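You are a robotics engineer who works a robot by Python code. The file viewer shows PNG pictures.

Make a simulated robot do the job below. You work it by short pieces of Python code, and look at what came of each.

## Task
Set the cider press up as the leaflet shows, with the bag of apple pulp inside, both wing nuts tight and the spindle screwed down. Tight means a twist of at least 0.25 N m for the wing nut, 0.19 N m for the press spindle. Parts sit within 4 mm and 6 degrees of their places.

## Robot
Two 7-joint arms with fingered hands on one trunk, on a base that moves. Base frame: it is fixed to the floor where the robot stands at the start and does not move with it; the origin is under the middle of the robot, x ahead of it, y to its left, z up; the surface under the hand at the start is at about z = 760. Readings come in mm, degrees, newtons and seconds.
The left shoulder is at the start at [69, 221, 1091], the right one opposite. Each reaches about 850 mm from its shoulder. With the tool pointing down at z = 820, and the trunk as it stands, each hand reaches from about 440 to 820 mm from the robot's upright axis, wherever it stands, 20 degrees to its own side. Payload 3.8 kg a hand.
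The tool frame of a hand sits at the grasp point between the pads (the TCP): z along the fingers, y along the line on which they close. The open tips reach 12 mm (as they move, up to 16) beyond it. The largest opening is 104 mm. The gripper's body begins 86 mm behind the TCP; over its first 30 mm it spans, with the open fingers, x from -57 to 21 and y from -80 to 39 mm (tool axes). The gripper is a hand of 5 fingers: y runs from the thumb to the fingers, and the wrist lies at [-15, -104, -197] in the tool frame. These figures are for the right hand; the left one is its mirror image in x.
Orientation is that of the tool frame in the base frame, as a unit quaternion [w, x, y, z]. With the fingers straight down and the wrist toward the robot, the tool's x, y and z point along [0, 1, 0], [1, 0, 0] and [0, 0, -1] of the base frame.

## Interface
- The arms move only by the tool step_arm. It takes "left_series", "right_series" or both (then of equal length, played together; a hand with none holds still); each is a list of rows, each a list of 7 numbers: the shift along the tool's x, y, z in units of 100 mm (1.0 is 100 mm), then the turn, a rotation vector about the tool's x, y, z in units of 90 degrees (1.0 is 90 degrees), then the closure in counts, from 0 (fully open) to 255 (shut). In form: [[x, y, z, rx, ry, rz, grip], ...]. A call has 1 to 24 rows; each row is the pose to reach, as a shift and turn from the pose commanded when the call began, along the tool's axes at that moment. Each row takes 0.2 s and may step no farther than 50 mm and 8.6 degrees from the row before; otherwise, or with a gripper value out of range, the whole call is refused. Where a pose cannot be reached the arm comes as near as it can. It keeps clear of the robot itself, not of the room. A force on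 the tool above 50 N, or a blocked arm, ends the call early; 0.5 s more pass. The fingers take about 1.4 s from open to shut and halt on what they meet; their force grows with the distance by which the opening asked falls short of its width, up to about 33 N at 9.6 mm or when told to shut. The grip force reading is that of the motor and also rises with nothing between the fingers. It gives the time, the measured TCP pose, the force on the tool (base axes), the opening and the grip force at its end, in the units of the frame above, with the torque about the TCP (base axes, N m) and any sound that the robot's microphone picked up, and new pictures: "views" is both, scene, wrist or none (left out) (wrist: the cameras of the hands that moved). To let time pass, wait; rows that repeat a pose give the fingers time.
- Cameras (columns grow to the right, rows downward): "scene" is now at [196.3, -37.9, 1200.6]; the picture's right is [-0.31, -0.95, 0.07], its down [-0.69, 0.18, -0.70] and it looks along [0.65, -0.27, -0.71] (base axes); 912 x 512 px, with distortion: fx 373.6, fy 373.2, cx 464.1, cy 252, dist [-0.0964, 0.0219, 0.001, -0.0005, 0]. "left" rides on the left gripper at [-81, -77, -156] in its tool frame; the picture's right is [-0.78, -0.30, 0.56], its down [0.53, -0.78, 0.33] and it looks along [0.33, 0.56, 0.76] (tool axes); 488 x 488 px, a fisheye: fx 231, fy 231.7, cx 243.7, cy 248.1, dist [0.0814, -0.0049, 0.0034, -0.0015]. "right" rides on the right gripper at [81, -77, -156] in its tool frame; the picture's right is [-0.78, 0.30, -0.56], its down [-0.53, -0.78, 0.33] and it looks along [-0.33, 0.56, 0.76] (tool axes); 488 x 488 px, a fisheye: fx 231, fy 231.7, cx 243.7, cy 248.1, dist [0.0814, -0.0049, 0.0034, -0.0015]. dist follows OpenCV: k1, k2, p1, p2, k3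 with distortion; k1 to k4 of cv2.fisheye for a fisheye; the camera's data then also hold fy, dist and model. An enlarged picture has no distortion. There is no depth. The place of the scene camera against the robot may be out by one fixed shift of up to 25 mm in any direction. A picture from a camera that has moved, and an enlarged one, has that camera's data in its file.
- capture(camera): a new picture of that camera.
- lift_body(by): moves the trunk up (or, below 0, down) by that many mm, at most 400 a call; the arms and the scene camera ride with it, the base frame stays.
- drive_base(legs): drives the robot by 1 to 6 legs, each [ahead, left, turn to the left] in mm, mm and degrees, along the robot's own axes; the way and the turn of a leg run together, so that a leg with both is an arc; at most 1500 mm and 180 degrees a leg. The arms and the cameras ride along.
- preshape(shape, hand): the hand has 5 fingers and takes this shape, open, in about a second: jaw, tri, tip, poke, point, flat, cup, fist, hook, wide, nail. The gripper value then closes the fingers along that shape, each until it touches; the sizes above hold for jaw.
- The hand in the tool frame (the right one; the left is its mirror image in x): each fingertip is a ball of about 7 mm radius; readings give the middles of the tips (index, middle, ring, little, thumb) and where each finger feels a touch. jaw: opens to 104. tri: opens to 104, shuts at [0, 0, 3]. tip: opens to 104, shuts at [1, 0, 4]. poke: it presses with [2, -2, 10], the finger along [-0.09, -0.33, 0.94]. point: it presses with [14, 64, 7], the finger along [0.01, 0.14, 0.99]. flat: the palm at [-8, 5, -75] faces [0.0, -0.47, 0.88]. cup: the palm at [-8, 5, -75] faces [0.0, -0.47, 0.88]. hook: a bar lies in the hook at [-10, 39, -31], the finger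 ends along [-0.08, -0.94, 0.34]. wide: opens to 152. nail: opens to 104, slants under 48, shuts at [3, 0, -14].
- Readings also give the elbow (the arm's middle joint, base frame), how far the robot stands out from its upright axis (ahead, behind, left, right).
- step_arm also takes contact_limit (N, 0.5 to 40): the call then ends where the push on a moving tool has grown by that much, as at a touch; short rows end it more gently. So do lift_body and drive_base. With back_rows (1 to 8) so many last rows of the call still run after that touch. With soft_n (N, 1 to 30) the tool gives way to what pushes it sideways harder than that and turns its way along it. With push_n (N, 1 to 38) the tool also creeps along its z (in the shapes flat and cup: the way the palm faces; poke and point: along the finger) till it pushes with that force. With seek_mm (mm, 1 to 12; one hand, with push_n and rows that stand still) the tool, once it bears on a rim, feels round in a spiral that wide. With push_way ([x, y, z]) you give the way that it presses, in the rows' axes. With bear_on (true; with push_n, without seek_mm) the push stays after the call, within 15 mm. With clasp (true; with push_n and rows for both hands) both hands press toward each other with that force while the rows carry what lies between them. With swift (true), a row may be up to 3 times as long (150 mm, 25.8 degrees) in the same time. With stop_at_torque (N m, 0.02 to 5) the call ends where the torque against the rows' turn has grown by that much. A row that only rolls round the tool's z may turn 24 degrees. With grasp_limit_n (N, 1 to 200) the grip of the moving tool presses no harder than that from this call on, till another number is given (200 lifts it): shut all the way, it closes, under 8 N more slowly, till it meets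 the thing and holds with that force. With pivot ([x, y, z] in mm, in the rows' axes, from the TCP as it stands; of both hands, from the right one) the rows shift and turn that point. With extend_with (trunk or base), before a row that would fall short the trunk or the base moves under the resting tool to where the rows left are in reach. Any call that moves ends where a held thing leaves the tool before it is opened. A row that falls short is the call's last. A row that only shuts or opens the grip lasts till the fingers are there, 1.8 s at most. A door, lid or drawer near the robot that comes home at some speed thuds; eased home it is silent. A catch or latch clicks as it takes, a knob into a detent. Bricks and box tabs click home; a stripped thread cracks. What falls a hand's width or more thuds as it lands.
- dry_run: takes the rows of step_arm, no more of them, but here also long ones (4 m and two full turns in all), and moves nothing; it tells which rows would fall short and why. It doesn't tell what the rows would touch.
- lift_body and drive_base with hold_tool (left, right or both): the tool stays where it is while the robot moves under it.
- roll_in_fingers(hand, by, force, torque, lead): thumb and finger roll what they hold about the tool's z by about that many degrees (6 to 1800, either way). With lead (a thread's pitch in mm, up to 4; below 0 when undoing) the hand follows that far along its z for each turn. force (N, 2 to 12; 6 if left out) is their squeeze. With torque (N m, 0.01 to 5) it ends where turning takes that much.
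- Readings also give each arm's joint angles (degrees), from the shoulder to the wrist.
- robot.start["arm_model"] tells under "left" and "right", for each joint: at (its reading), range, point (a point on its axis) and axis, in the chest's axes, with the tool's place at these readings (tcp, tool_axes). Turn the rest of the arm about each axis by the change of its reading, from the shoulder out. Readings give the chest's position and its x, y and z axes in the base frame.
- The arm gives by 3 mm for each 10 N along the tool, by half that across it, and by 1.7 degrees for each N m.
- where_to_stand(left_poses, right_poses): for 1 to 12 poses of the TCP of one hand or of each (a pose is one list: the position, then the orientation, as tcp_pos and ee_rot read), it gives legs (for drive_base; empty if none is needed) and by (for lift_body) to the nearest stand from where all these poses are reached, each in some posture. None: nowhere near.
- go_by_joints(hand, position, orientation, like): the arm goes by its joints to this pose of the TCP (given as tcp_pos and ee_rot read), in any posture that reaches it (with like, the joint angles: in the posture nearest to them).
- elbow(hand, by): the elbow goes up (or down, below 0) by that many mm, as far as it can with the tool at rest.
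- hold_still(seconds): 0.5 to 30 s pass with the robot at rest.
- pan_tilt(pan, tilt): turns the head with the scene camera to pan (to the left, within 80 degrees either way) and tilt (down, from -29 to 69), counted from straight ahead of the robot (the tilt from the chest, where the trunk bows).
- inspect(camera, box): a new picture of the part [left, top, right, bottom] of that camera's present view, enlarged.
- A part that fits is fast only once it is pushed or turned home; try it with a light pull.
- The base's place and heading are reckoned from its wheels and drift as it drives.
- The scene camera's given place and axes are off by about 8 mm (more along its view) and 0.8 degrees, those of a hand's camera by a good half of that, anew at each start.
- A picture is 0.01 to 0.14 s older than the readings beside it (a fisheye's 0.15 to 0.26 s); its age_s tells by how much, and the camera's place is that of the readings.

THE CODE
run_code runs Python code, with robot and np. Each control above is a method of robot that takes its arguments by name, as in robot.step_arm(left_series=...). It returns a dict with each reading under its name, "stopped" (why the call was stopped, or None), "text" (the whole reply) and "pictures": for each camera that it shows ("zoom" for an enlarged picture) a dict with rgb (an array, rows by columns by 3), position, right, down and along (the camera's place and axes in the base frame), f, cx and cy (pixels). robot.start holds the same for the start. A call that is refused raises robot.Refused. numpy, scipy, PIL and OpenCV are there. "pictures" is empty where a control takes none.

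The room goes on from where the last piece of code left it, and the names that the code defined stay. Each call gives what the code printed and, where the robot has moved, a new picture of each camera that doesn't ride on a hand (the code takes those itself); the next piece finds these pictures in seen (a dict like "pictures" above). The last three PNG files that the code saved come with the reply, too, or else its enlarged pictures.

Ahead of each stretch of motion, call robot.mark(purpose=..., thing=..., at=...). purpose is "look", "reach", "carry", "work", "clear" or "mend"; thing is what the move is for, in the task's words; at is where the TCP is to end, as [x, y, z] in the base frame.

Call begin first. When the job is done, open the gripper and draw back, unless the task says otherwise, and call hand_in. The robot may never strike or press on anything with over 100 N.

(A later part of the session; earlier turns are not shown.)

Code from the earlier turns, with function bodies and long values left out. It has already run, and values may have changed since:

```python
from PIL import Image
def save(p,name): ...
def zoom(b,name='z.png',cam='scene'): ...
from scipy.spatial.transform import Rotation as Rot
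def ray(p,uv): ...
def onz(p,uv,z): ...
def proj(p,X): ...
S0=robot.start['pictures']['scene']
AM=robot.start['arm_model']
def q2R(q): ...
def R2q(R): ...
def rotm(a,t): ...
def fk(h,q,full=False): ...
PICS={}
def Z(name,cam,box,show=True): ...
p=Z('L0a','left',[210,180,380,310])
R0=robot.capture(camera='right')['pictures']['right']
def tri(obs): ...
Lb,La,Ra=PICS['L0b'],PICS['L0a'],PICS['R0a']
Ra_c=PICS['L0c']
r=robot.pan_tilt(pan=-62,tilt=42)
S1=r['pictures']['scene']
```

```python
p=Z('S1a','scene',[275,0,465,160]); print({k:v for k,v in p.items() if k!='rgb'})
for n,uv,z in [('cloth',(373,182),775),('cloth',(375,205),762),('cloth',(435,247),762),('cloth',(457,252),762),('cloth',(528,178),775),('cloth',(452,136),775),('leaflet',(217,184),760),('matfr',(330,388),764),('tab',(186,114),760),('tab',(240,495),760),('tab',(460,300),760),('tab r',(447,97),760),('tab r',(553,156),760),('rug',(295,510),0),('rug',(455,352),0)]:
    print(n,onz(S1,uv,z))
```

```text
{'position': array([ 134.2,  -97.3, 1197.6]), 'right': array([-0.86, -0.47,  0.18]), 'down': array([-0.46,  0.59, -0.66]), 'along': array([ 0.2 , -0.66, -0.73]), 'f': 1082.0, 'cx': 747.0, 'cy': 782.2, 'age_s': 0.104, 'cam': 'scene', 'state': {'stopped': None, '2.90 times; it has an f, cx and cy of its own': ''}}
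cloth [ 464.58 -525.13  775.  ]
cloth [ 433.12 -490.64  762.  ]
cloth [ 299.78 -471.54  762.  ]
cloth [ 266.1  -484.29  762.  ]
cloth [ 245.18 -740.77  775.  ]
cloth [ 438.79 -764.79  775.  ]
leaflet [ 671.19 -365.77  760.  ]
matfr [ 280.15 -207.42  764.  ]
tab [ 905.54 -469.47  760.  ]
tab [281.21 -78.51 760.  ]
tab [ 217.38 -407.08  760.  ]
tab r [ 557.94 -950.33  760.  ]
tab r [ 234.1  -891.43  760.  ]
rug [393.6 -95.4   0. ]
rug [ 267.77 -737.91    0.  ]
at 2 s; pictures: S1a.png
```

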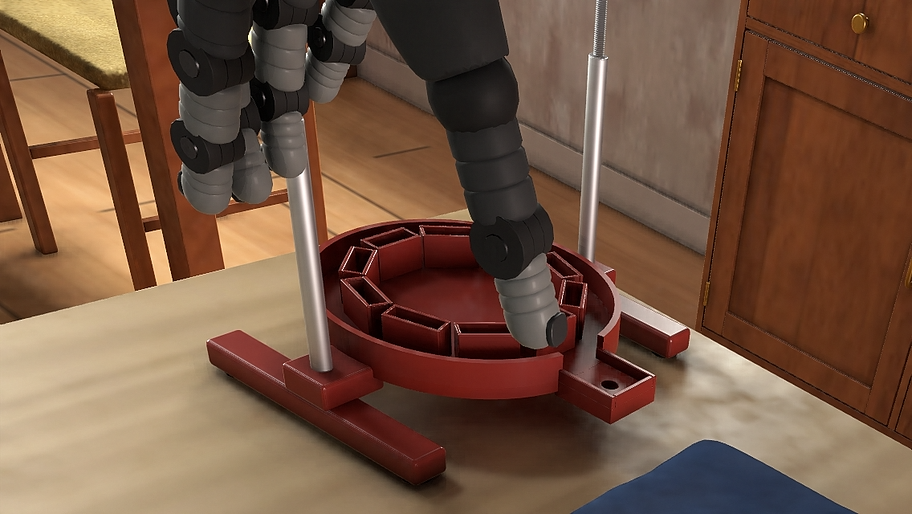

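```python
p=PICS['S1a']
S0b=dict(S0)
for n,uv,z in [('footL far',(207,343),778),('footL far2',(240,331),778),('footL near',(414,462),778),('footL near2',(445,447),778),('postL',(322,368),795),('postR',(586,265),795),('footR near',(668,339),778),('footR near2',(690,328),778),('hole',(609,384),790),('spout',(613,395),805),('spout',(655,376),805)]:
    print(n,onz(p,uv,z))
def ik(h,pos,R,q0,iters=60):
    q=np.array(q0,float);lo,hi=np.array(AM[h]['range']).T
    for it in range(iters):
        p,Rt,P,A=fk(h,q,True)
        e=np.r_[(pos-p)/200,Rot.from_matrix(R@Rt.T).as_rotvec()]
        J=np.r_[np.cross(A,p-P).T/200,A.T]
        if np.linalg.norm(e)<2e-3 and it>3: break
        free=np.ones(7)
        for k in range(2):
            Jf=J*free
            dq=np.degrees(Jf.T@np.linalg.solve(Jf@Jf.T+0.003*np.eye(6),e))
            bad=((q>=hi-1e-6)&(dq>0))|((q<=lo+1e-6)&(dq<0))
            if not bad.any(): break
            free[bad]=0
        m=np.abs(dq).max()
        if m>25:dq*=25/m
        q=np.clip(q+dq,lo,hi)
    return q,np.linalg.norm(e)
def Rz(d): return rotm([0,0,1],np.radians(d))
DOWN=np.array([[0,1,0],[1,0,0],[0,0,-1.]]).T
def RD(yaw): return Rz(yaw)@DOWN
# analytic-like sweep over elbow swivel
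def iksweep(h,pos,R,n=72):
    # pos,R in chest axes. returns list of (q, elbow)
    s=1 if h=='left' else -1
    S=np.array([39.8,221*s,0.2]); W=pos+R@np.array([15*s,-104.2,-197.3])
    d=np.linalg.norm(W-S); l1=np.hypot(29.6,292);l2=np.hypot(29.5,328)
    if d>l1+l2-0.5: return []
    a1=np.arctan2(29.6,292);a2=np.arctan2(29.5,328)
    q4=np.pi-np.arccos(np.clip((l1*l1+l2*l2-d*d)/(2*l1*l2),-1,1))+a1+a2
    R4=rotm([0,-1,0],q4); w0=np.array([29.6,0,-292])+R4@np.array([-29.5,0,-328])
    u=(W-S)/d; u0=w0/np.linalg.norm(w0)
    ax=np.cross(u0,u);R0=rotm(ax,np.arctan2(np.linalg.norm(ax),u0@u))
    Rt0=fk(h,[0]*7)[1]; lo,hi=np.array(AM[h]['range']).T; out=[]
    for sw in np.linspace(0,2*np.pi,n,endpoint=False):
        Rs=rotm(u,sw)@R0
        # Rs=Ry(-q1)Rx(s q2)Rz(s q3)
        b=np.arcsin(np.clip(-Rs[1,2],-1,1));a=np.arctan2(Rs[0,2],Rs[2,2]);c=np.arctan2(Rs[1,0],Rs[1,1])
        Rw=(Rs@R4).T@R@Rt0.T  # Rz(s q5)Ry(-q6)Rz(s q7)
        be=np.arccos(np.clip(Rw[2,2],-1,1));al=np.arctan2(Rw[1,2],Rw[0,2]);ga=np.arctan2(Rw[2,1],-Rw[2,0])
        for (A,B,C) in [(a,b,c),(a+np.pi,np.pi-b,c+np.pi)]:
            for (D,E,F) in [(al,be,ga),(al+np.pi,-be,ga+np.pi)]:
                q=np.degrees([-A,s*B,s*C,q4,s*D,-E,s*F]);q=(q+180)%360-180
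                mg=np.minimum(q-lo,hi-q).min()
                if mg>=0: out.append((q,S+Rs@np.array([29.6,0,-292]),mg))
    return out
for h in ['left','right']:
    pos,R=fk(h,AM[h]['at']); so=iksweep(h,pos,R); print(h,len(so))
    for q,e,mg in so[::max(1,len(so)//5)]: print(q,mg,fk(h,q)[0]-pos,Rot.from_matrix(fk(h,q)[1]@R.T).magnitude())
```

```text
footL far [ 764.73 -604.6   778.  ]
footL far2 [ 763.28 -633.24  778.  ]
footL near [ 568.9  -589.48  778.  ]
footL near2 [ 566.37 -617.79  778.  ]
postL [ 667.73 -614.55  795.  ]
postR [ 645.17 -899.99  795.  ]
footR near [ 543.7 -873.1  778. ]
footR near2 [ 541.23 -905.12  778.  ]
hole [ 525.   -754.43  790.  ]
spout [ 500.09 -719.46  805.  ]
spout [ 493.71 -765.92  805.  ]
left 40
[  90.9    15.97  -49.38  101.86   45.01 -114.95   58.23] 0.046962761721289326 [0.17 0.25 0.21] 0.00027145411324358776
[ 105.57   24.69  -66.18  101.86   61.7  -103.17   67.47] 11.83108584292998 [0.15 0.28 0.21] 0.00026746290803475903
[123.26  28.66 -85.84 101.86  75.94 -89.5   72.79] 25.50440793035976 [0.12 0.31 0.21] 0.00026054434639222163
[ 141.57   26.95 -106.11  101.86   89.33  -74.96   74.68] 28.425769515111824 [0.1  0.33 0.22] 0.00025466685378878096
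[ 157.63   19.98 -124.21  101.86  103.66  -60.4    72.89] 12.36803940769505 [0.08 0.33 0.23] 0.00024744721032075135
right 44
[ 47.1  145.23 -25.68 134.09 128.54 -39.76  12.77] 1.7655844405950347 [0.   0.03 0.21] 0.00018040117178618178
[ 59.   128.08 -28.21 134.09 110.67 -54.96  24.44] 9.913833868402662 [-0.    0.    0.22] 0.00012706119853774422
[ 80.92 112.1  -41.66 134.09  98.57 -71.82  29.34] 9.913833868402662 [-0.02 -0.01  0.22] 9.060355392514204e-05
[121.12 104.17 -75.79 134.09  90.96 -84.84  30.44] 9.913833868402662 [-0.04 -0.02  0.21] 6.823705826446358e-05
[ 160.14  104.75 -110.81  134.09   86.06  -93.55   30.22] 9.857125589930092 [-0.05 -0.03  0.18] 5.302668137363708e-05
[  22.86   62.59   34.63  134.09   75.57 -110.74   27.39] 4.259011148080717 [ 0.04 -0.03  0.18] 8.544355665791574e-05
at 2 s; pictures: none, as the robot has not moved
```

```python
CP=np.array(robot.start['chest position'])-[2.5,2.1,0];CR=np.array(robot.start['chest axes']).T
def sols(h,pos,R,cp=None,cr=None,n=36):
    cp=CP if cp is None else cp; cr=CR if cr is None else cr
    return iksweep(h,cr.T@(np.array(pos,float)-cp),cr.T@R,n)
def line(h,c,z,dz=0,rad=66):
    s=''
    for yaw in range(-180,180,18):
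        pos=np.r_[c,z]+Rz(yaw)@[-rad,0,0]
        so=sols(h,pos,RD(yaw),CP+[0,0,dz],n=24)
        m=max([x[2] for x in so],default=-1)
        s+='.' if m<0 else str(min(9,int(m/3)))
        if yaw in(-108,-18,72): s+=' '
    return s
print('yaw -180.. | -90.. | 0.. | 90..')
for dz in [0,120]:
  print('dz',dz)
  for x in [400,450,500,550]:
    for y in [0,-100,-200,-300,-400]:
        print(x,y,'R',line('right',(x,y),900,dz),'  L',line('left',(x,y),900,dz))
```

```text
yaw -180.. | -90.. | 0.. | 90..
dz 0
400 0 R 64322 23574 0..03 79998   L 68999 730.. 03753 32234
400 -100 R 54445 6752. ....3 79987   L 27999 95323 6520. .....
400 -200 R 44434 541.. ...15 99875   L ..599 99886 30... .....
400 -300 R 32222 31... ..159 99853   L ...26 88630 ..... .....
400 -400 R 33334 41... 03799 98544   L ..... 01... ..... .....
450 0 R 20.01 23586 31137 99995   L 25999 96311 36853 21000
450 -100 R 32234 57841 ..036 99985   L .2899 99656 8531. .....
450 -200 R 32234 4640. ..148 99754   L ...79 99997 40... .....
450 -300 R 11233 351.. .1489 98632   L ....4 77641 ..... .....
450 -400 R 32234 64100 25999 97321   L ..... .0... ..... .....
500 0 R ..... 13688 54579 9996.   L ..699 99754 58863 1....
500 -100 R ..024 56774 22369 99952   L ...99 99988 9730. .....
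500 -200 R 01234 46631 01489 99742   L ...29 99998 40... .....
500 -300 R 01234 35521 14799 9742.   L ....0 56641 ..... .....
500 -400 R .3134 46533 58999 74...   L ..... ..... ..... .....
550 0 R ..... .3589 97899 998..   L ...89 99987 89863 0....
550 -100 R ....2 46797 55799 997..   L ....9 99999 9730. .....
550 -200 R ...14 46675 45899 984..   L ....5 99997 40... .....
550 -300 R ..224 46564 57999 95...   L ..... 25530 ..... .....
550 -400 R ..324 46866 89999 5....   L ..... ..... ..... .....
dz 120
400 0 R 75322 33455 20024 89999   L 79999 84200 25643 32335
400 -100 R 66566 77730 ...14 89999   L 17999 97445 7420. .....
400 -200 R 75566 662.. ..036 99997   L ..499 99996 30... .....
400 -300 R 45555 530.. .0379 99966   L ...15 78641 ..... .....
400 -400 R 44334 620.. 14899 98665   L ..... 01... ..... .....
450 0 R 4..01 23567 43358 99998   L 48999 98533 47653 21001
450 -100 R 64556 77662 00148 99997   L ..899 99767 8531. .....
450 -200 R 55556 76520 .0269 99986   L ...69 99997 40... .....
450 -300 R 54445 6530. 02699 99874   L ....3 67641 ..... .....
450 -400 R 53444 56312 47999 97544   L ..... .0... ..... .....
500 0 R ..... 13579 76689 9998.   L ..899 99865 79753 1....
500 -100 R ..135 66775 33589 99984   L ...99 99999 9631. .....
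500 -200 R 22345 66653 23699 99963   L ....8 99998 40... .....
500 -300 R 22345 66642 35999 99731   L ..... 46641 ..... .....
500 -400 R .5455 57644 69999 96...   L ..... ..... ..... .....
550 0 R ..... .3589 99999 999..   L ...99 99999 99853 .....
550 -100 R ....3 56888 77899 998..   L ....9 99999 973.. .....
550 -200 R ...35 66886 56999 996..   L ....3 99997 40... .....
550 -300 R ...54 67876 68999 97...   L ..... 04530 ..... .....
550 -400 R ...56 68988 99999 7....   L ..... ..... ..... .....
at 2 s; pictures: none, as the robot has not moved
```

```python
Z('L0d','left',[335,385,475,488])
Z('R0e','right',[0,295,110,420])
Z('S0m','scene',[0,130,330,512]);
```

```text
at 2 s; pictures: L0d.png, R0e.png, S0m.png
```

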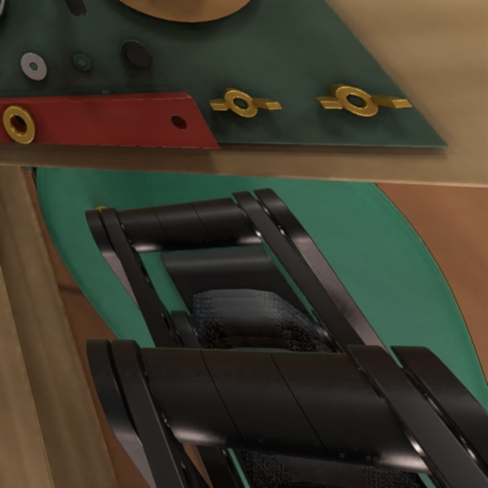

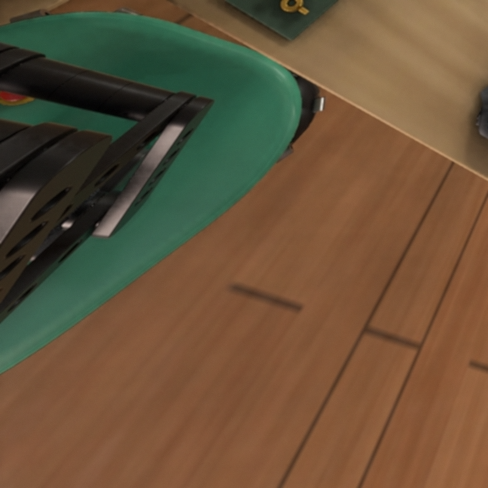

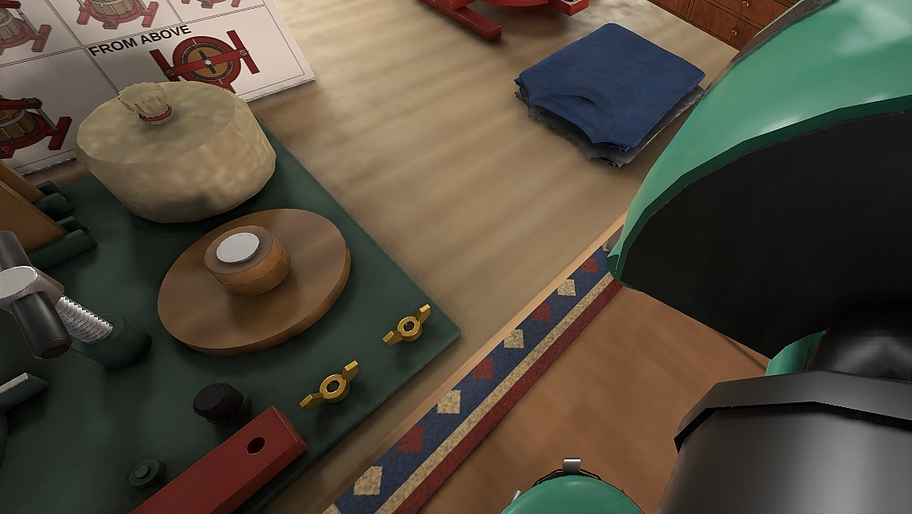

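```python
Ld,Re=PICS['L0d'],PICS['R0e']
print('knee low R',tri([(Ld,(272,190)),(Re,(213,99))]))
print('knee up R',tri([(Ld,(432,348)),(Re,(112,136))]))
print('sensor',tri([(PICS['S0m'],(572,465)),(Re,(322,103))]))
# stave height: front-left stave, front face
TA=-10.7
def uv2w(u,v,z=0): return Rz(TA)@np.array([u,v,z],float)
def w2uv(X): return Rz(-TA)@np.array(X,float)
for n,uvp,z in [('rack fl top',(217,262),778),('rack fr top',(402,250),778),('rack fl bot',(220,272),764),('rack fr bot',(402,260),764)]:
    print(n,w2uv(onz(S0,uvp,z)))
for z in [870,880,890,900]:
    print(z,[w2uv(onz(S0,a,z)) for a in [(208,197),(378,189),(223,174),(378,166)]])
p=PICS['S1a']
for z in [930,940,950,960]: print(z,onz(p,(597,57),z))
```

```text
knee low R (array([ 175.62, -125.59,  484.45]), array([2.12, 2.12]))
knee up R (array([ 170.86, -127.79,  703.05]), array([0.51, 0.51]))
sensor (array([ 150.55, -277.24,  112.04]), array([16., 16.]))
rack fl top [616.41 295.94 778.  ]
rack fr top [622.98  14.11 778.  ]
rack fl bot [608.34 294.3  764.  ]
rack fr bot [614.45  14.97 764.  ]
870 [array([657.26, 286.67, 870.  ]), array([660.59,  44.19, 870.  ]), array([715.53, 283.98, 870.  ]), array([723.05,  46.29, 870.  ])]
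880 [array([643.43, 277.97, 880.  ]), array([646.65,  42.83, 880.  ]), array([699.93, 275.36, 880.  ]), array([707.23,  44.86, 880.  ])]
890 [array([629.6 , 269.28, 890.  ]), array([632.72,  41.47, 890.  ]), array([684.34, 266.75, 890.  ]), array([691.4 ,  43.44, 890.  ])]
900 [array([615.76, 260.58, 900.  ]), array([618.79,  40.11, 900.  ]), array([668.74, 258.14, 900.  ]), array([675.58,  42.01, 900.  ])]
930 [ 686.9  -959.34  930.  ]
940 [ 666.25 -927.13  940.  ]
950 [ 645.59 -894.91  950.  ]
960 [ 624.94 -862.7   960.  ]
at 2 s; pictures: none, as the robot has not moved
```

```python
from PIL import ImageDraw
def overlay(p,polys,name='ov.png',scale=1,pts=None,col=(0,255,0)):
    im=Image.fromarray(p['rgb']); im=im.resize((int(im.width*scale),int(im.height*scale)),Image.BICUBIC); d=ImageDraw.Draw(im)
    for P in polys:
        uv=(proj(p,P)+0.5)*scale-0.5; d.line([tuple(a) for a in uv],fill=col,width=1)
    if pts is not None:
        for a in (proj(p,pts)+0.5)*scale-0.5:
            d.line([a[0]-4,a[1],a[0]+4,a[1]],fill=(0,255,255)); d.line([a[0],a[1]-4,a[0],a[1]+4],fill=(0,255,255))
    im.save(name)
def circ(c,r,n=48): 
    t=np.linspace(0,2*np.pi,n+1); return np.array(c,float)+r*np.c_[np.cos(t),np.sin(t),0*t]
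overlay(R0,[circ([-62*s,-599*s,0],316) for s in (0.5,1)],scale=1.8)
def best(h,pos,R,cp,cr,n=24):
    so=sols(h,pos,R,cp,cr,n); return max([x[2] for x in so],default=-1)
def chest(ur,vr,th,dz): return np.array([ur,vr,dz])+Rz(th)@CP, Rz(th)@CR
for ur,vr,th in [(60,-10,10),(45,-10,20),(45,-60,20),(30,-10,30),(30,-60,30)]:
  for dz in [100,200]:
    cp,cr=chest(ur,vr,th,dz)
    pk=[best('right',[u,v,875],RD(0),cp,cr) for u,v in [(686,266),(686,210),(630,266),(630,42)]]
    pl=[[best('right',np.array([510,-283,z])+Rz(y)@[-66,0,0],RD(y),cp,cr) for y in range(-162,180,36)] for z in (900,1000)]
    print(ur,vr,th,dz,np.round(pk),np.round(pl[0]),np.round(pl[1]))
```

```text
60 -10 10 100 [-1. 12.  2. 40.] [11. 14. 13.  2. -1. -1. 20. 43. 25. 14.] [10.  9. 12. -1. -1. -1. 17. 39. 27. 13.]
60 -10 10 200 [-1. -1. -1. 47.] [19. 17. 15. 12.  3. 10. 29. 51. 32. 21.] [11. 14. 13.  2. -1. -1. 20. 43. 25. 14.]
45 -10 20 100 [13. 30. 21. 39.] [18. 19. 18. -1. -1. -1. 20. 37. 34. 24.] [14. 13. 15. -1. -1. -1. 17. 33. 28. 18.]
45 -10 20 200 [-1. 23. 13. 43.] [17. 21. 20.  9.  1. 10. 29. 47. 35. 26.] [18. 19. 18. -1. -1. -1. 20. 37. 34. 24.]
45 -60 20 100 [-1. 15.  3. 39.] [16. 15. 18.  0. -1. -1. 13. 35. 36. 19.] [14. 11. 12. -1. -1. -1. 10. 32. 30. 17.]
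45 -60 20 200 [-1. -1. -1. 45.] [24. 18. 16. 11.  0.  5. 23. 44. 37. 26.] [16. 15. 18.  0. -1. -1. 13. 35. 36. 19.]
30 -10 30 100 [34. 43. 36. 33.] [23. 24. 14. -1. -1.  1. 22. 31. 35. 28.] [18. 17. 11. -1. -1. -1. 19. 20. 25. 19.]
30 -10 30 200 [25. 41. 32. 43.] [22. 17. 22.  6.  1. 12. 31. 38. 43. 24.] [23. 24. 14. -1. -1.  1. 22. 31. 35. 28.]
30 -60 30 100 [16. 35. 25. 37.] [22. 22. 16. -1. -1. -1. 15. 27. 39. 29.] [18. 15. 13. -1. -1. -1. 12. 23. 28. 21.]
30 -60 30 200 [-1. 27. 16. 42.] [21. 15. 14.  7. -1.  6. 24. 38. 47. 23.] [22. 22. 16. -1. -1. -1. 15. 27. 39. 29.]
at 2 s; pictures: ov.png
```

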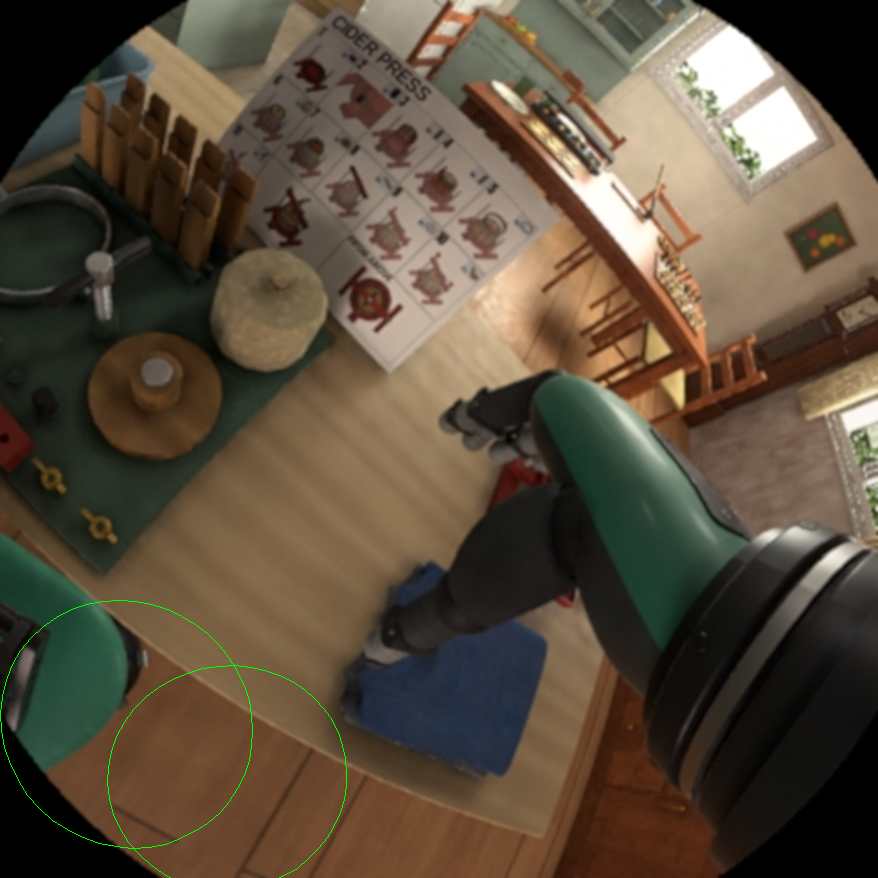

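```python
for ur,vr,th in [(60,-60,0),(60,-120,0),(55,-60,10),(55,-120,10),(60,-120,-10),(60,-180,0)]:
  for dz in [100]:
    cp,cr=chest(ur,vr,th,dz)
    print(ur,vr,th,dz)
    for h in ['left','right']:
        pk=[best(h,[686,v,875],RD(0),cp,cr,18) for v in [266,210,154,98,42]]+[best(h,[630,v,1020],RD(0),cp,cr,18) for v in [266,210,154,98,42]]
        pl=[[best(h,np.array([510,-283,z])+Rz(y)@[-66,0,0],RD(y),cp,cr,18) for y in range(-162,180,36)] for z in (900,1000)]
        print('   ',h[0],np.round(pk).astype(int),np.round(pl[0]).astype(int),np.round(pl[1]).astype(int))
```

```text
60 -60 0 100
    l [55 52 51 51 50 37 34 33 33 36] [-1 16 36 35 19 -1 -1 -1 -1 -1] [-1 18 36 35 19 -1 -1 -1 -1 -1]
    r [-1 -1 -1  9 22 -1 -1  4 18 29] [11 14 15 13 -1  1 20 44 29 18] [ 9 13 18 10 -1 -1 17 39 25 12]
60 -120 0 100
    l [61 56 52 51 51 43 37 34 33 33] [-1 29 47 30 29  9 -1 -1 -1 -1] [-1 30 46 27 30  9 -1 -1 -1 -1]
    r [-1 -1 -1 -1  8 -1 -1 -1  3 17] [15 16 21 18  1 -1 15 39 36 21] [ 9  9 14 17 -1 -1 12 36 28 14]
55 -60 10 100
    l [65 60 55 49 42 48 44 44 45 41] [-1 -1 20 23  9 -1 -1 -1 -1 -1] [-1 -1 21 23  8 -1 -1 -1 -1 -1]
    r [-1 -1 12 27 39 -1  7 21 32 38] [15 15 15  6 -1 -1 15 38 28 19] [ 9  6  8  3 -1 -1 12 35 29 11]
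55 -120 10 100
    l [65 65 60 55 50 53 48 44 44 44] [-1  7 32 35 21 -1 -1 -1 -1 -1] [-1 10 32 34 20 -1 -1 -1 -1 -1]
    r [-1 -1 -1 11 26 -1 -1  5 20 32] [16 11 13 12 -1 -1 10 32 31 20] [ 8 11 15  9 -1 -1  6 29 25 12]
60 -120 -10 100
    l [53 47 44 42 42 36 30 26 24 24] [15 46 38 22 25 16  2 -1 -1 -1] [17 41 35 19 22 17  1 -1 -1 -1]
    r [-1 -1 -1 -1 -1 -1 -1 -1 -1  1] [ 8 13 17 26  9  7 23 45 29 16] [ 4 10 21 24  6  3 20 38 25 10]
60 -180 0 100
    l [66 62 56 53 51 48 43 38 34 33] [-1 40 42 23 22 16  2 -1 -1 -1] [ 8 39 39 20 19 19  1 -1 -1 -1]
    r [-1 -1 -1 -1 -1 -1 -1 -1 -1  2] [14 12 16 24  7  0 13 36 38 22] [ 6 13 20 21  4 -1 10 33 31 14]
at 2 s; pictures: none, as the robot has not moved
```

```python
ST={}
def upd(r):
    for k,v in r.items():
        if k not in('pictures','text'): ST[k]=v
    return r
upd(robot.start)
def leg_to(x,y,hd):
    x0,y0,h0=ST['robot x, y, heading']; d=Rz(-h0)@[x-x0,y-y0,0]; t=np.radians(hd-h0)
    if abs(t)>1e-4:
        d=(Rz(-np.degrees(t)/2)@d)*(t/2)/np.sin(t/2)
    return [float(d[0]),float(d[1]),float(hd-h0)]
robot.mark(purpose='reach',thing='cider press base',at=[645,-900,1040])
upd(robot.pan_tilt(pan=0,tilt=30))
g=uv2w(45,-610)
lg=leg_to(g[0],g[1],-4.4);print(g,lg)
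r=upd(robot.drive_base(legs=[lg])); print(r['text']); S2=r['pictures']['scene']
```

```text
[ -69.04 -607.75    0.  ] [-48.087385217887665, -612.2959669621248, -4.4]
time_s: 7.4
left_tcp_pos: [456.3, -620.7, 1060.1]
left_ee_rot: [-0.001, 0.731, 0.682, 0.0]
left_force: [-0.5, 1.1, -0.2]
left_ft_torque: [-0.03, 0.0, -0.03]
left_opening: 103.4
left_grip_force: 0.0
left_shape: jaw
left_fingertips: [[-6.8, 59.2, 4.0], [10.9, 59.2, 3.8], [27.4, 60.2, 0.2], [43.5, 56.8, -18.4], [0.0, -58.7, 1.6]]
left_joint angles: [90.6, 15.7, -49.2, 101.8, 44.6, -115.1, 58.1]
left_elbow: [299.4, -347.0, 1052.0]
right_tcp_pos: [285.1, -981.0, 1041.4]
right_ee_rot: [0.0, 0.731, 0.682, -0.001]
right_force: [1.3, 0.4, 0.8]
right_ft_torque: [-0.04, -0.02, -0.01]
right_opening: 103.4
right_grip_force: 0.2
right_shape: jaw
right_fingertips: [[7.1, 57.7, 2.7], [-10.8, 58.5, 3.9], [-28.1, 59.5, 0.2], [-43.1, 57.0, -19.3], [0.5, -58.8, 2.0]]
right_joint angles: [60.3, 126.6, -28.8, 134.1, 109.4, -56.4, 25.0]
right_elbow: [-140.2, -1059.0, 1219.0]
trunk travel left (down, up): [-175.0, 281.0]
robot x, y, heading: [-72.4, -597.0, -4.0]
stands out: [606.0, 322.0, 350.0, 539.0]
chest position: [-43.5, -599.9, 1098.6]
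chest axes: [[0.9761, -0.0679, -0.2062], [0.0691, 0.9976, -0.0011], [0.2058, -0.0131, 0.9785]]
head pan, tilt: [0.0, 29.9]
at 7 s; pictures: scene
```

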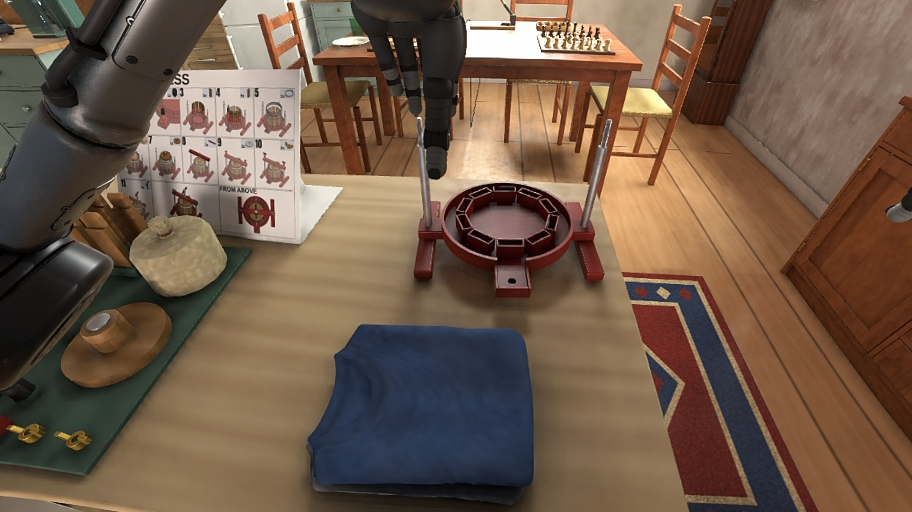

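```python
def snap(name,cam,box=None,show=True):
    if box is None:
        r=robot.capture(camera=cam); p=dict(r['pictures'][cam])
    else:
        r=robot.inspect(camera=cam,box=[float(b) for b in box]); p=dict(r['pictures']['zoom'])
    p['cam']=cam; p['st']=dict(ST); PICS[name]=p
    if show: save(p,name+'.png')
    return p
def look(name,cam,X,half,show=True):
    # enlarged picture round the point X, half = half width in mm there
    full=robot.capture(camera=cam)['pictures'][cam]
    X=np.array(X,float); v=X-full['position']; v/=np.linalg.norm(v)
    a=np.cross(full['down'],v);a/=np.linalg.norm(a);b=np.cross(v,a)
    asp=512/912 if cam=='scene' else 1
    uv=proj(full,[X+half*a,X-half*a,X+half*asp*b,X-half*asp*b]);c=proj(full,X)[0]
    w=np.ptp(uv[:,0])/2;hh=np.ptp(uv[:,1])/2;H,W=full['rgb'].shape[:2]
    box=[max(0,c[0]-w),max(0,c[1]-hh),min(W,c[0]+w),min(H,c[1]+hh)]
    return snap(name,cam,box,show)
snap('S2a','scene',[400,165,620,305])
snap('L2','left');snap('R2','right');
```

```text
at 7 s; pictures: S2a.png, L2.png, R2.png
```

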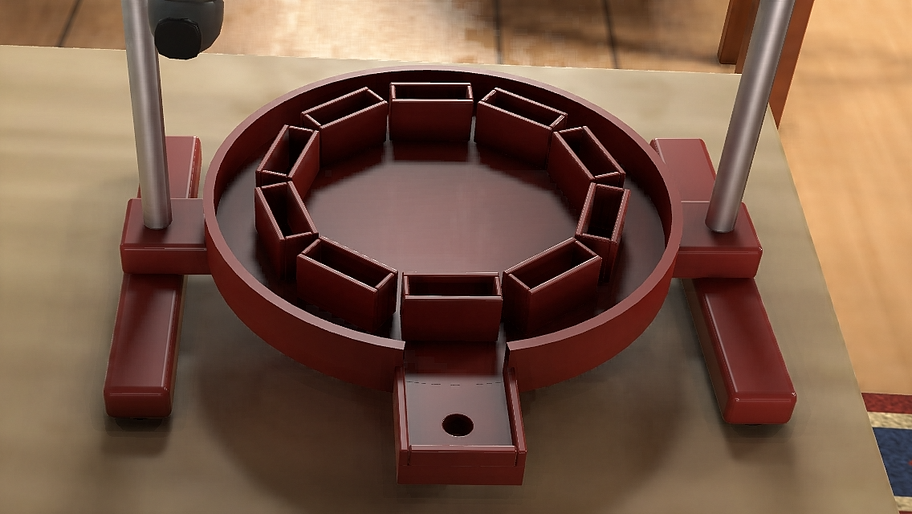

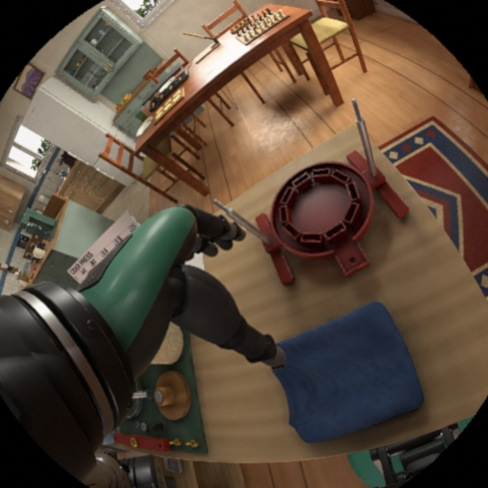

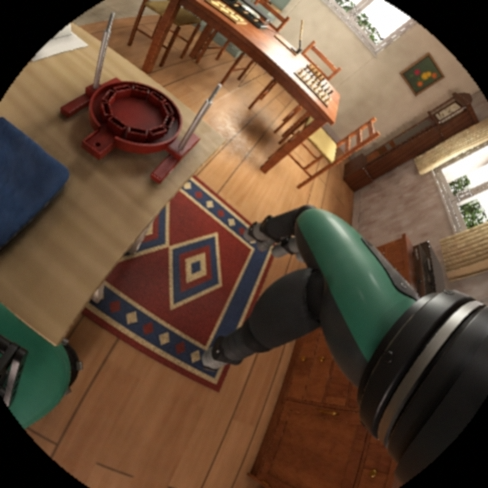

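```python
snap('L2a','left',[250,140,420,300]);snap('R2a','right',[50,60,215,195]);snap('S2b','scene',[400,105,630,245]);
```

```text
at 7 s; pictures: L2a.png, R2a.png, S2b.png
```

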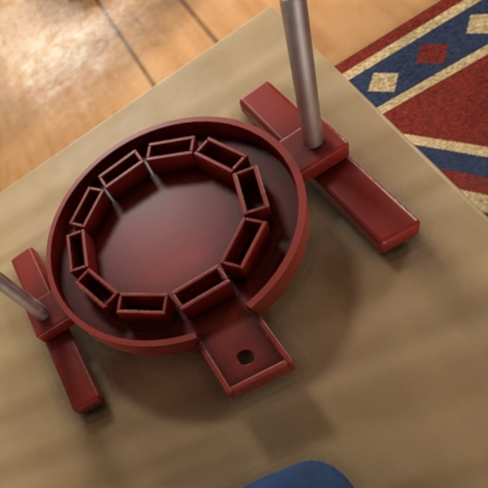

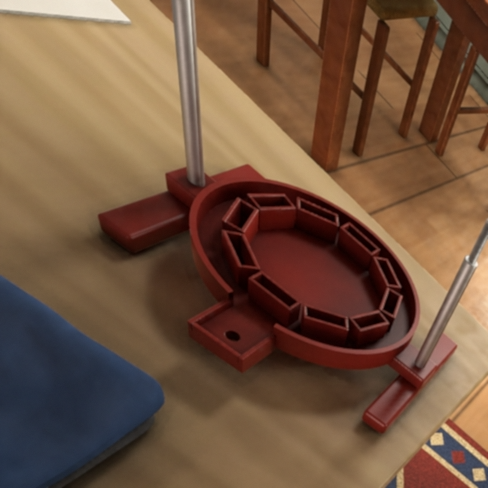

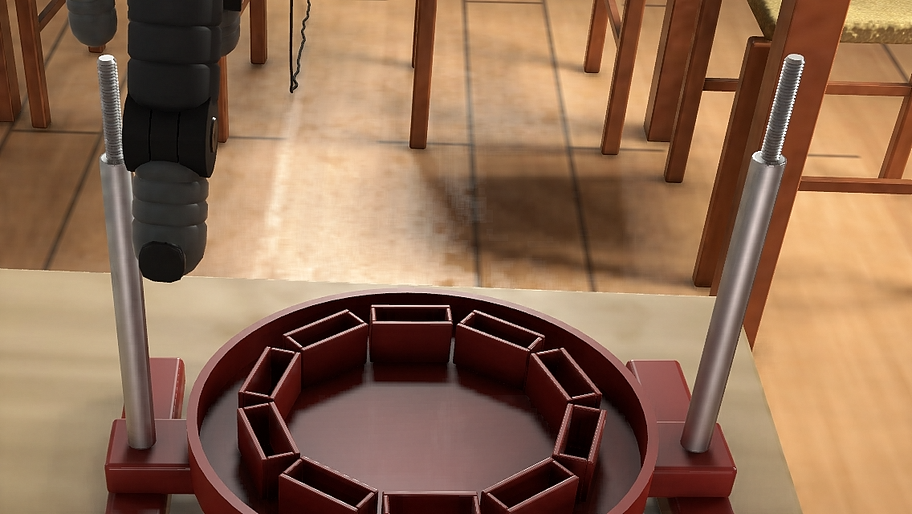

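```python
from scipy.optimize import least_squares
CAL={'left':np.zeros(6),'right':np.zeros(6),'scene':np.zeros(9)}
def cal(p,C=None):
    C=CAL if C is None else C
    c=C[p['cam']]; M=np.array([p['right'],p['down'],p['along']],float).T
    u,_,vt=np.linalg.svd(M);M=u@vt
    pos=np.array(p['position'],float)+M@c[:3]
    if p['cam']=='scene': pos=pos+Rz(p['st']['robot x, y, heading'][2])@c[6:9]
    M2=M@Rot.from_rotvec(np.radians(c[3:6])).as_matrix()
    q=dict(p);q['position']=pos;q['right'],q['down'],q['along']=M2.T;return q
PM=dict(P=143,zb=800,zs=950,zt=995,rp=68,a=24,b=8,zp=820,xh=130,zf=790,xs=150,ws=25,zsp=805,fl=100,fw=15,zft=780)
def press_pts(m):
    d={}
    for k in range(10):
        R=Rz(36*k); d[f'p{k}']=R@[m['rp'],0,m['zp']]
        for n,(i,j) in dict(om=(1,-1),op=(1,1),im=(-1,-1),ip=(-1,1)).items(): d[f'p{k}{n}']=R@[m['rp']+i*m['b'],j*m['a'],m['zp']]
    for n,s in (('R',1),('L',-1)):
        d['base'+n]=np.array([0,s*m['P'],m['zb']]);d['sh'+n]=np.array([0,s*m['P'],m['zs']]);d['top'+n]=np.array([0,s*m['P'],m['zt']])
        d['sp'+n]=np.array([m['xs'],s*m['ws'],m['zsp']])
        d['ffo'+n]=np.array([m['fl'],s*(m['P']+m['fw']),m['zft']]);d['ffi'+n]=np.array([m['fl'],s*(m['P']-m['fw']),m['zft']])
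        d['fbo'+n]=np.array([-m['fl'],s*(m['P']+m['fw']),m['zft']]);d['fbi'+n]=np.array([-m['fl'],s*(m['P']-m['fw']),m['zft']])
    d['hole']=np.array([m['xh'],0,m['zf']])
    return d
OBS=[] # (picture, group, point name, uv, sigma)
def add(pic,grp,d,s=1.0):
    for k,v in d.items(): OBS.append((pic,grp,k,np.array(v,float),s))
add('S2a','P2',dict(p0=(452,285),p1=(553,263),p2=(602,211),p3=(588,152),p4=(522,109),p5=(431,91),p6=(344,108),p7=(288,151),p8=(286,210),p9=(347,263),
  p0im=(402,272),p0ip=(501,272),p0om=(402,299),p0op=(503,299),p5op=(390,82),p5om=(472,83),p5ip=(390,99),p5im=(474,100),hole=(457,425),baseL=(157,222),baseR=(721,226),spL=(399,452),spR=(525,452),
  ffoL=(103,392),ffiL=(169,392),ffiR=(732,398),ffoR=(798,398),fbiL=(199,136),fbiR=(651,139),fboR=(706,140)),1.5)
add('S2b','P2',dict(topL=(107,58),shL=(115,158),topR=(795,58),shR=(770,158)),1.5)
add('L2a','P2',dict(p0=(201,286),p1=(246,245),p2=(252,191),p3=(222,155),p4=(171,150),p5=(122,169),p6=(87,207),p7=(78,250),p8=(97,286),p9=(143,303),hole=(245,357),baseR=(313,141),baseL=(43,315),spL=(229,393),spR=(295,363),ffoR=(421,221),ffiR=(383,247),fboR=(268,81),fbiR=(240,99)),1.0)
add('R2a','P2',dict(p0=(274,291),p1=(326,317),p2=(370,321),p3=(391,303),p4=(387,273),p5=(359,238),p6=(318,209),p7=(271,201),p8=(240,214),p9=(240,250),hole=(233,335),baseL=(197,182),baseR=(420,364),shR=(470,262),spL=(188,321),spR=(242,358),ffoL=(97,215),ffiL=(130,239)),1.0)
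add('L2','P2',dict(topL=(217,201),topR=(355,101)),0.8);add('R2','P2',dict(topL=(112,14),topR=(219,85)),0.8)
POSE={'P2':np.array([650,-750,176.])}   # press pose per group
FREE={}  # free points (group,name)->xyz
EXTRA=[] # functions (C,m,pose,free)->residuals
def p2w(pose,X): return (Rz(pose[2])@np.array(X,float).T).T+[pose[0],pose[1],0]
def BA(fixm=False,verbose=True):
    global CAL,PM
    mk=[] if fixm else list(PM); pk=list(POSE); fk_=list(FREE)
    x0=np.r_[CAL['left'],CAL['right'],CAL['scene'],[PM[k] for k in mk],np.ravel([POSE[k] for k in pk]),np.ravel([FREE[k] for k in fk_])]
    pics={}
    for o in OBS: pics.setdefault(o[0],[]).append(o)
    def un(x):
        C={'left':x[:6],'right':x[6:12],'scene':x[12:21]};i=21
        m=dict(PM);m.update(zip(mk,x[i:i+len(mk)]));i+=len(mk)
        po={k:x[i+3*j:i+3*j+3] for j,k in enumerate(pk)};i+=3*len(pk)
        fr={k:x[i+3*j:i+3*j+3] for j,k in enumerate(fk_)}
        return C,m,po,fr
    def res(x,rep=False):
        C,m,po,fr=un(x);d=press_pts(m);out=[]
        for pn,ol in pics.items():
            X=[fr[(o[1],o[2])] if (o[1],o[2]) in fr else p2w(po[o[1]],d[o[2]]) for o in ol]
            e=proj(cal(PICS[pn],C),X)-np.array([o[3] for o in ol])
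            if rep:
                n=np.linalg.norm(e,axis=1);print(pn,'rms %.2f'%np.sqrt((n**2).mean()),'worst',ol[n.argmax()][2],e[n.argmax()])
            out.append((e/np.array([o[4] for o in ol])[:,None]).ravel())
        for h in('left','right'): out.append(C[h]/[3,3,4,.35,.35,.35])
        out.append(C['scene']/[5,5,8,.6,.6,.6,12,12,12])
        for f in EXTRA: out.append(np.ravel(f(C,m,po,fr)))
        return np.concatenate(out)
    s=least_squares(res,x0,loss='soft_l1',f_scale=2.0,x_scale='jac')
    C,m,po,fr=un(s.x);CAL.update(C);PM.update(m);POSE.update(po);FREE.update(fr)
    sd=un(np.sqrt(np.diag(np.linalg.pinv(s.jac.T@s.jac))))
    if verbose:
        res(s.x,True)
        for k in C: print(k,C[k],'+-',sd[0][k])
        if not fixm: print({k:round(float(v),1) for k,v in m.items()})
        for k in po: print(k,po[k],'+-',sd[2][k])
    return sd
sd=BA();print({k:round(float(v),1) for k,v in sd[1].items()})
```

```text
S2a rms 1.56 worst fboR [-4.51 -1.53]
S2b rms 2.29 worst topL [-3.04  1.1 ]
L2a rms 1.69 worst ffoR [0.29 3.23]
R2a rms 1.13 worst p6 [-0.26  2.84]
L2 rms 1.50 worst topL [-1.9   0.48]
R2 rms 0.77 worst topL [-0.06 -0.99]
left [-1.84  0.14 -2.94  0.24 -0.47 -0.22] +- [3.   2.45 3.4  0.23 0.25 0.23]
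right [-0.55  0.96  2.02 -0.32  0.06 -0.01] +- [2.58 2.91 3.03 0.24 0.19 0.22]
scene [  1.32   0.     7.77   0.17  -0.41   0.52  13.44  -7.92 -11.65] +- [4.75 4.74 7.93 0.16 0.23 0.19 7.35 6.05 6.85]
{'P': 132.8, 'zb': 804.2, 'zs': 949.7, 'zt': 990.4, 'rp': 74.5, 'a': 20.7, 'b': 8.4, 'zp': 829.5, 'xh': 130.6, 'zf': 804.3, 'xs': 152.5, 'ws': 23.9, 'zsp': 812.1, 'fl': 97.2, 'fw': 13.7, 'zft': 787.6}
P2 [ 647.2  -725.21  174.59] +- [8.01 3.17 0.26]
{'P': 2.6, 'zb': 9.0, 'zs': 6.3, 'zt': 5.6, 'rp': 1.5, 'a': 0.5, 'b': 0.5, 'zp': 8.5, 'xh': 2.9, 'zf': 8.9, 'xs': 3.3, 'ws': 0.5, 'zsp': 8.6, 'fl': 2.0, 'fw': 0.3, 'zft': 9.2}
at 7 s; pictures: none, as the robot has not moved
```

```python
def chest_now(): return np.array(ST['chest position']),np.array(ST['chest axes']).T
d=press_pts(PM); pL=p2w(POSE['P2'],d['shL']);pR=p2w(POSE['P2'],d['shR']);print(pL,pR)
cp,cr=chest_now()
for h,pp in(('left',pL),('right',pR)):
    print(h,[(y,round(best(h,[pp[0],pp[1],935],RD(y),cp,cr)),round(best(h,[pp[0],pp[1],1035],RD(y),cp,cr))) for y in range(-30,70,10)])
for ur,vr,th in [(45,-200,-15),(30,-100,-30),(45,-150,-20),(55,-250,-5)]:
    cp,cr=chest(ur,vr,th,0)
    print(ur,vr,th)
    for h,u in(('left',653),('right',387)):
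        print('  ',h,[(y,round(best(h,[u,-283,935],RD(y+10.7-95.3),cp,cr))) for y in range(-30,70,10)])
# things round the target place, from this stand
s2=dict(S2);s2['cam']='scene';s2['st']=dict(ST);PICS['S2']=s2;c=cal(s2)
for n,uv,z in [('mat fr',(88,474),765),('mat br',(252,249),765),('leaflet',(300,244),760),('leaflet back',(343,187),760),('cloth',(358,325),785),('cloth',(335,354),785),('cloth',(308,440),785),('cloth',(312,489),765),('cloth',(525,331),785),('plate',(117,352),780),('edge',(0,497),760),('edge',(60,510),760)]:
    print(n,w2uv(onz(c,uv,z)))
```

```text
[ 659.72 -593.    949.68] [ 634.69 -857.42  949.68]
left [(-30, 39, 34), (-20, 39, 35), (-10, 38, 34), (0, 36, 31), (10, 32, 28), (20, 28, 22), (30, 22, 12), (40, 12, -1), (50, -1, -1), (60, -1, -1)]
right [(-30, 44, 38), (-20, 44, 43), (-10, 50, 42), (0, 55, 47), (10, 54, 50), (20, 53, 49), (30, 51, 42), (40, 42, 31), (50, 29, -1), (60, -1, -1)]
45 -200 -15
   left [(-30, 38), (-20, 43), (-10, 47), (0, 52), (10, 55), (20, 56), (30, 53), (40, 50), (50, 47), (60, 47)]
   right [(-30, 18), (-20, 18), (-10, 19), (0, 19), (10, 18), (20, 21), (30, 21), (40, 17), (50, 13), (60, 10)]
30 -100 -30
   left [(-30, 40), (-20, 45), (-10, 47), (0, 54), (10, 55), (20, 56), (30, 53), (40, 51), (50, 46), (60, 42)]
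   right [(-30, 16), (-20, 17), (-10, 18), (0, 20), (10, 24), (20, 27), (30, 24), (40, 20), (50, 17), (60, 15)]
45 -150 -20
   left [(-30, 41), (-20, 43), (-10, 49), (0, 54), (10, 56), (20, 56), (30, 53), (40, 51), (50, 46), (60, 48)]
   right [(-30, 19), (-20, 20), (-10, 18), (0, 18), (10, 22), (20, 22), (30, 18), (40, 14), (50, 11), (60, 8)]
55 -250 -5
   left [(-30, 35), (-20, 41), (-10, 47), (0, 48), (10, 52), (20, 54), (30, 54), (40, 52), (50, 50), (60, 50)]
   right [(-30, 19), (-20, 19), (-10, 20), (0, 18), (10, 16), (20, 19), (30, 21), (40, 17), (50, 13), (60, 9)]
mat fr [ 330.48 -154.81  765.  ]
mat br [ 707.44 -143.36  765.  ]
leaflet [ 735.3  -223.12  760.  ]
leaflet back [ 931.22 -232.34  760.  ]
cloth [ 553.88 -401.16  785.  ]
cloth [ 505.81 -386.36  785.  ]
cloth [ 397.73 -395.69  785.  ]
cloth [ 356.49 -410.71  765.  ]
cloth [ 569.09 -625.2   785.  ]
plate [468.64 -77.91 780.  ]
edge [300.28 -74.19 760.  ]
edge [ 297.4  -150.23  760.  ]
at 7 s; pictures: none, as the robot has not moved
```

```python
from scipy.spatial.transform import Slerp
GR={'left':0.,'right':0.}
def pose(h): return np.array(ST[h+'_tcp_pos'],float),q2R(ST[h+'_ee_rot'])
def plan(wps,v=40.,w=7.5,g=36.,smooth=2.0,start=None):
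    # wps: list of {hand:(pos,R,grip), 'v':..,'w':..}; gives per hand a list of (pos,R,grip), one per row
    hs=sorted({h for wp in wps for h in wp if h in('left','right')})
    K={h:[start[h] if start else (*pose(h),GR[h])] for h in hs};T=[0.]
    for wp in wps:
        dt=1e-3
        for h in hs:
            a=K[h][-1];b=wp.get(h,a);b=tuple(a[i] if b[i] is None else b[i] for i in range(3));b=(np.array(b[0],float),b[1],b[2]);K[h].append(b)
            dt=max(dt,np.linalg.norm(b[0]-a[0])/wp.get('v',v),np.degrees(Rot.from_matrix(a[1].T@b[1]).magnitude())/wp.get('w',w),abs(b[2]-a[2])/g)
        T.append(T[-1]+dt)
    T=np.array(T);n=max(1,int(np.ceil(T[-1]+smooth-1e-6)));T=T*(n-smooth)/T[-1] if n>smooth else T
    out={}
    for h in hs:
        sl=Slerp(T,Rot.from_matrix([k[1] for k in K[h]]));P=np.array([k[0] for k in K[h]]);G=np.array([k[2] for k in K[h]],float);o=[]
        for i in range(1,n+1):
            ts=np.clip(np.linspace(i-smooth,i,15),0,T[-1])
            if i==n: ts[:]=T[-1]
            o.append((np.array([np.interp(ts,T,P[:,j]).mean() for j in range(3)]),sl(ts).mean().as_matrix(),np.interp(ts,T,G).mean()))
        out[h]=o
    return out
def torows(seq,p0,R0):
    return [[*map(float,R0.T@(p-p0)/100),*map(float,Rot.from_matrix(R0.T@R).as_rotvec()/(np.pi/2)),float(np.clip(round(g),0,255))] for p,R,g in seq]
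def yawof(R): return np.degrees(np.arctan2(R[1,1],R[0,1]))
def brief(r,hs=('left','right')):
    s=f"t={r.get('time_s')} stopped={r.get('stopped')}"
    for h in hs:
        p,R=pose(h); s+=f"\n {h}: {p} yaw {yawof(R):.1f} z{R[:,2]} F{ST[h+'_force']} T{ST[h+'_ft_torque']} open {ST[h+'_opening']} gf {ST[h+'_grip_force']} q{np.round(ST[h+'_joint angles']).astype(int)}"
    known=set(robot.start)|{'pictures','text'}
    ex={k:v for k,v in r.items() if k not in known}
    if ex: s+='\n '+str(ex)
    print(s)
def run(pl,quiet=False,**kw):
    hs=list(pl);n=len(pl[hs[0]]);k=int(np.ceil(n/24));cuts=[round(n*i/k) for i in range(k+1)]
    ref={h:pose(h) for h in hs}
    for a,b in zip(cuts[:-1],cuts[1:]):
        r=upd(robot.step_arm(**{h+'_series':torows(pl[h][a:b],*ref[h]) for h in hs},views='none',**kw))
        for h in hs: GR[h]=float(round(pl[h][b-1][2])); ref[h]=pose(h)
        if r['stopped']: break
    if not quiet or r['stopped']: brief(r,hs)
    return r
def dry(pl):
    hs=list(pl);n=len(pl[hs[0]]);idx=np.unique(np.round(np.linspace(0,n-1,min(n,24))).astype(int))
    r=robot.dry_run(**{h+'_series':torows([pl[h][i] for i in idx],*pose(h)) for h in hs}); print(n,'rows;',r['text']); return r
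pl=plan([{'left':([pL[0],pL[1],1040],RD(10),90),'right':([pR[0],pR[1],1040],RD(20),90)}])
dry(pl)
```

```text
12 rows; right hand would fall short: row 12 (row 12: joint 2 at its end (1 is at the shoulder); short by 9.0 mm and 1.0 degrees; another posture of the arm reaches the last pose; with extend_with the robot looks for a place from which the rows are in reach)
left fingertips at the last pose, as now bent (base frame): [[718.0, -589.0, 1038.0], [716.0, -572.0, 1037.0], [714.0, -555.0, 1041.0], [708.0, -541.0, 1060.0], [601.0, -603.0, 1039.0]]
right fingertips at the last pose, as now bent (base frame): [[687.0, -833.0, 1038.0], [694.0, -848.0, 1037.0], [700.0, -864.0, 1041.0], [703.0, -879.0, 1060.0], [579.0, -878.0, 1039.0]]
at 7 s; pictures: scene
```

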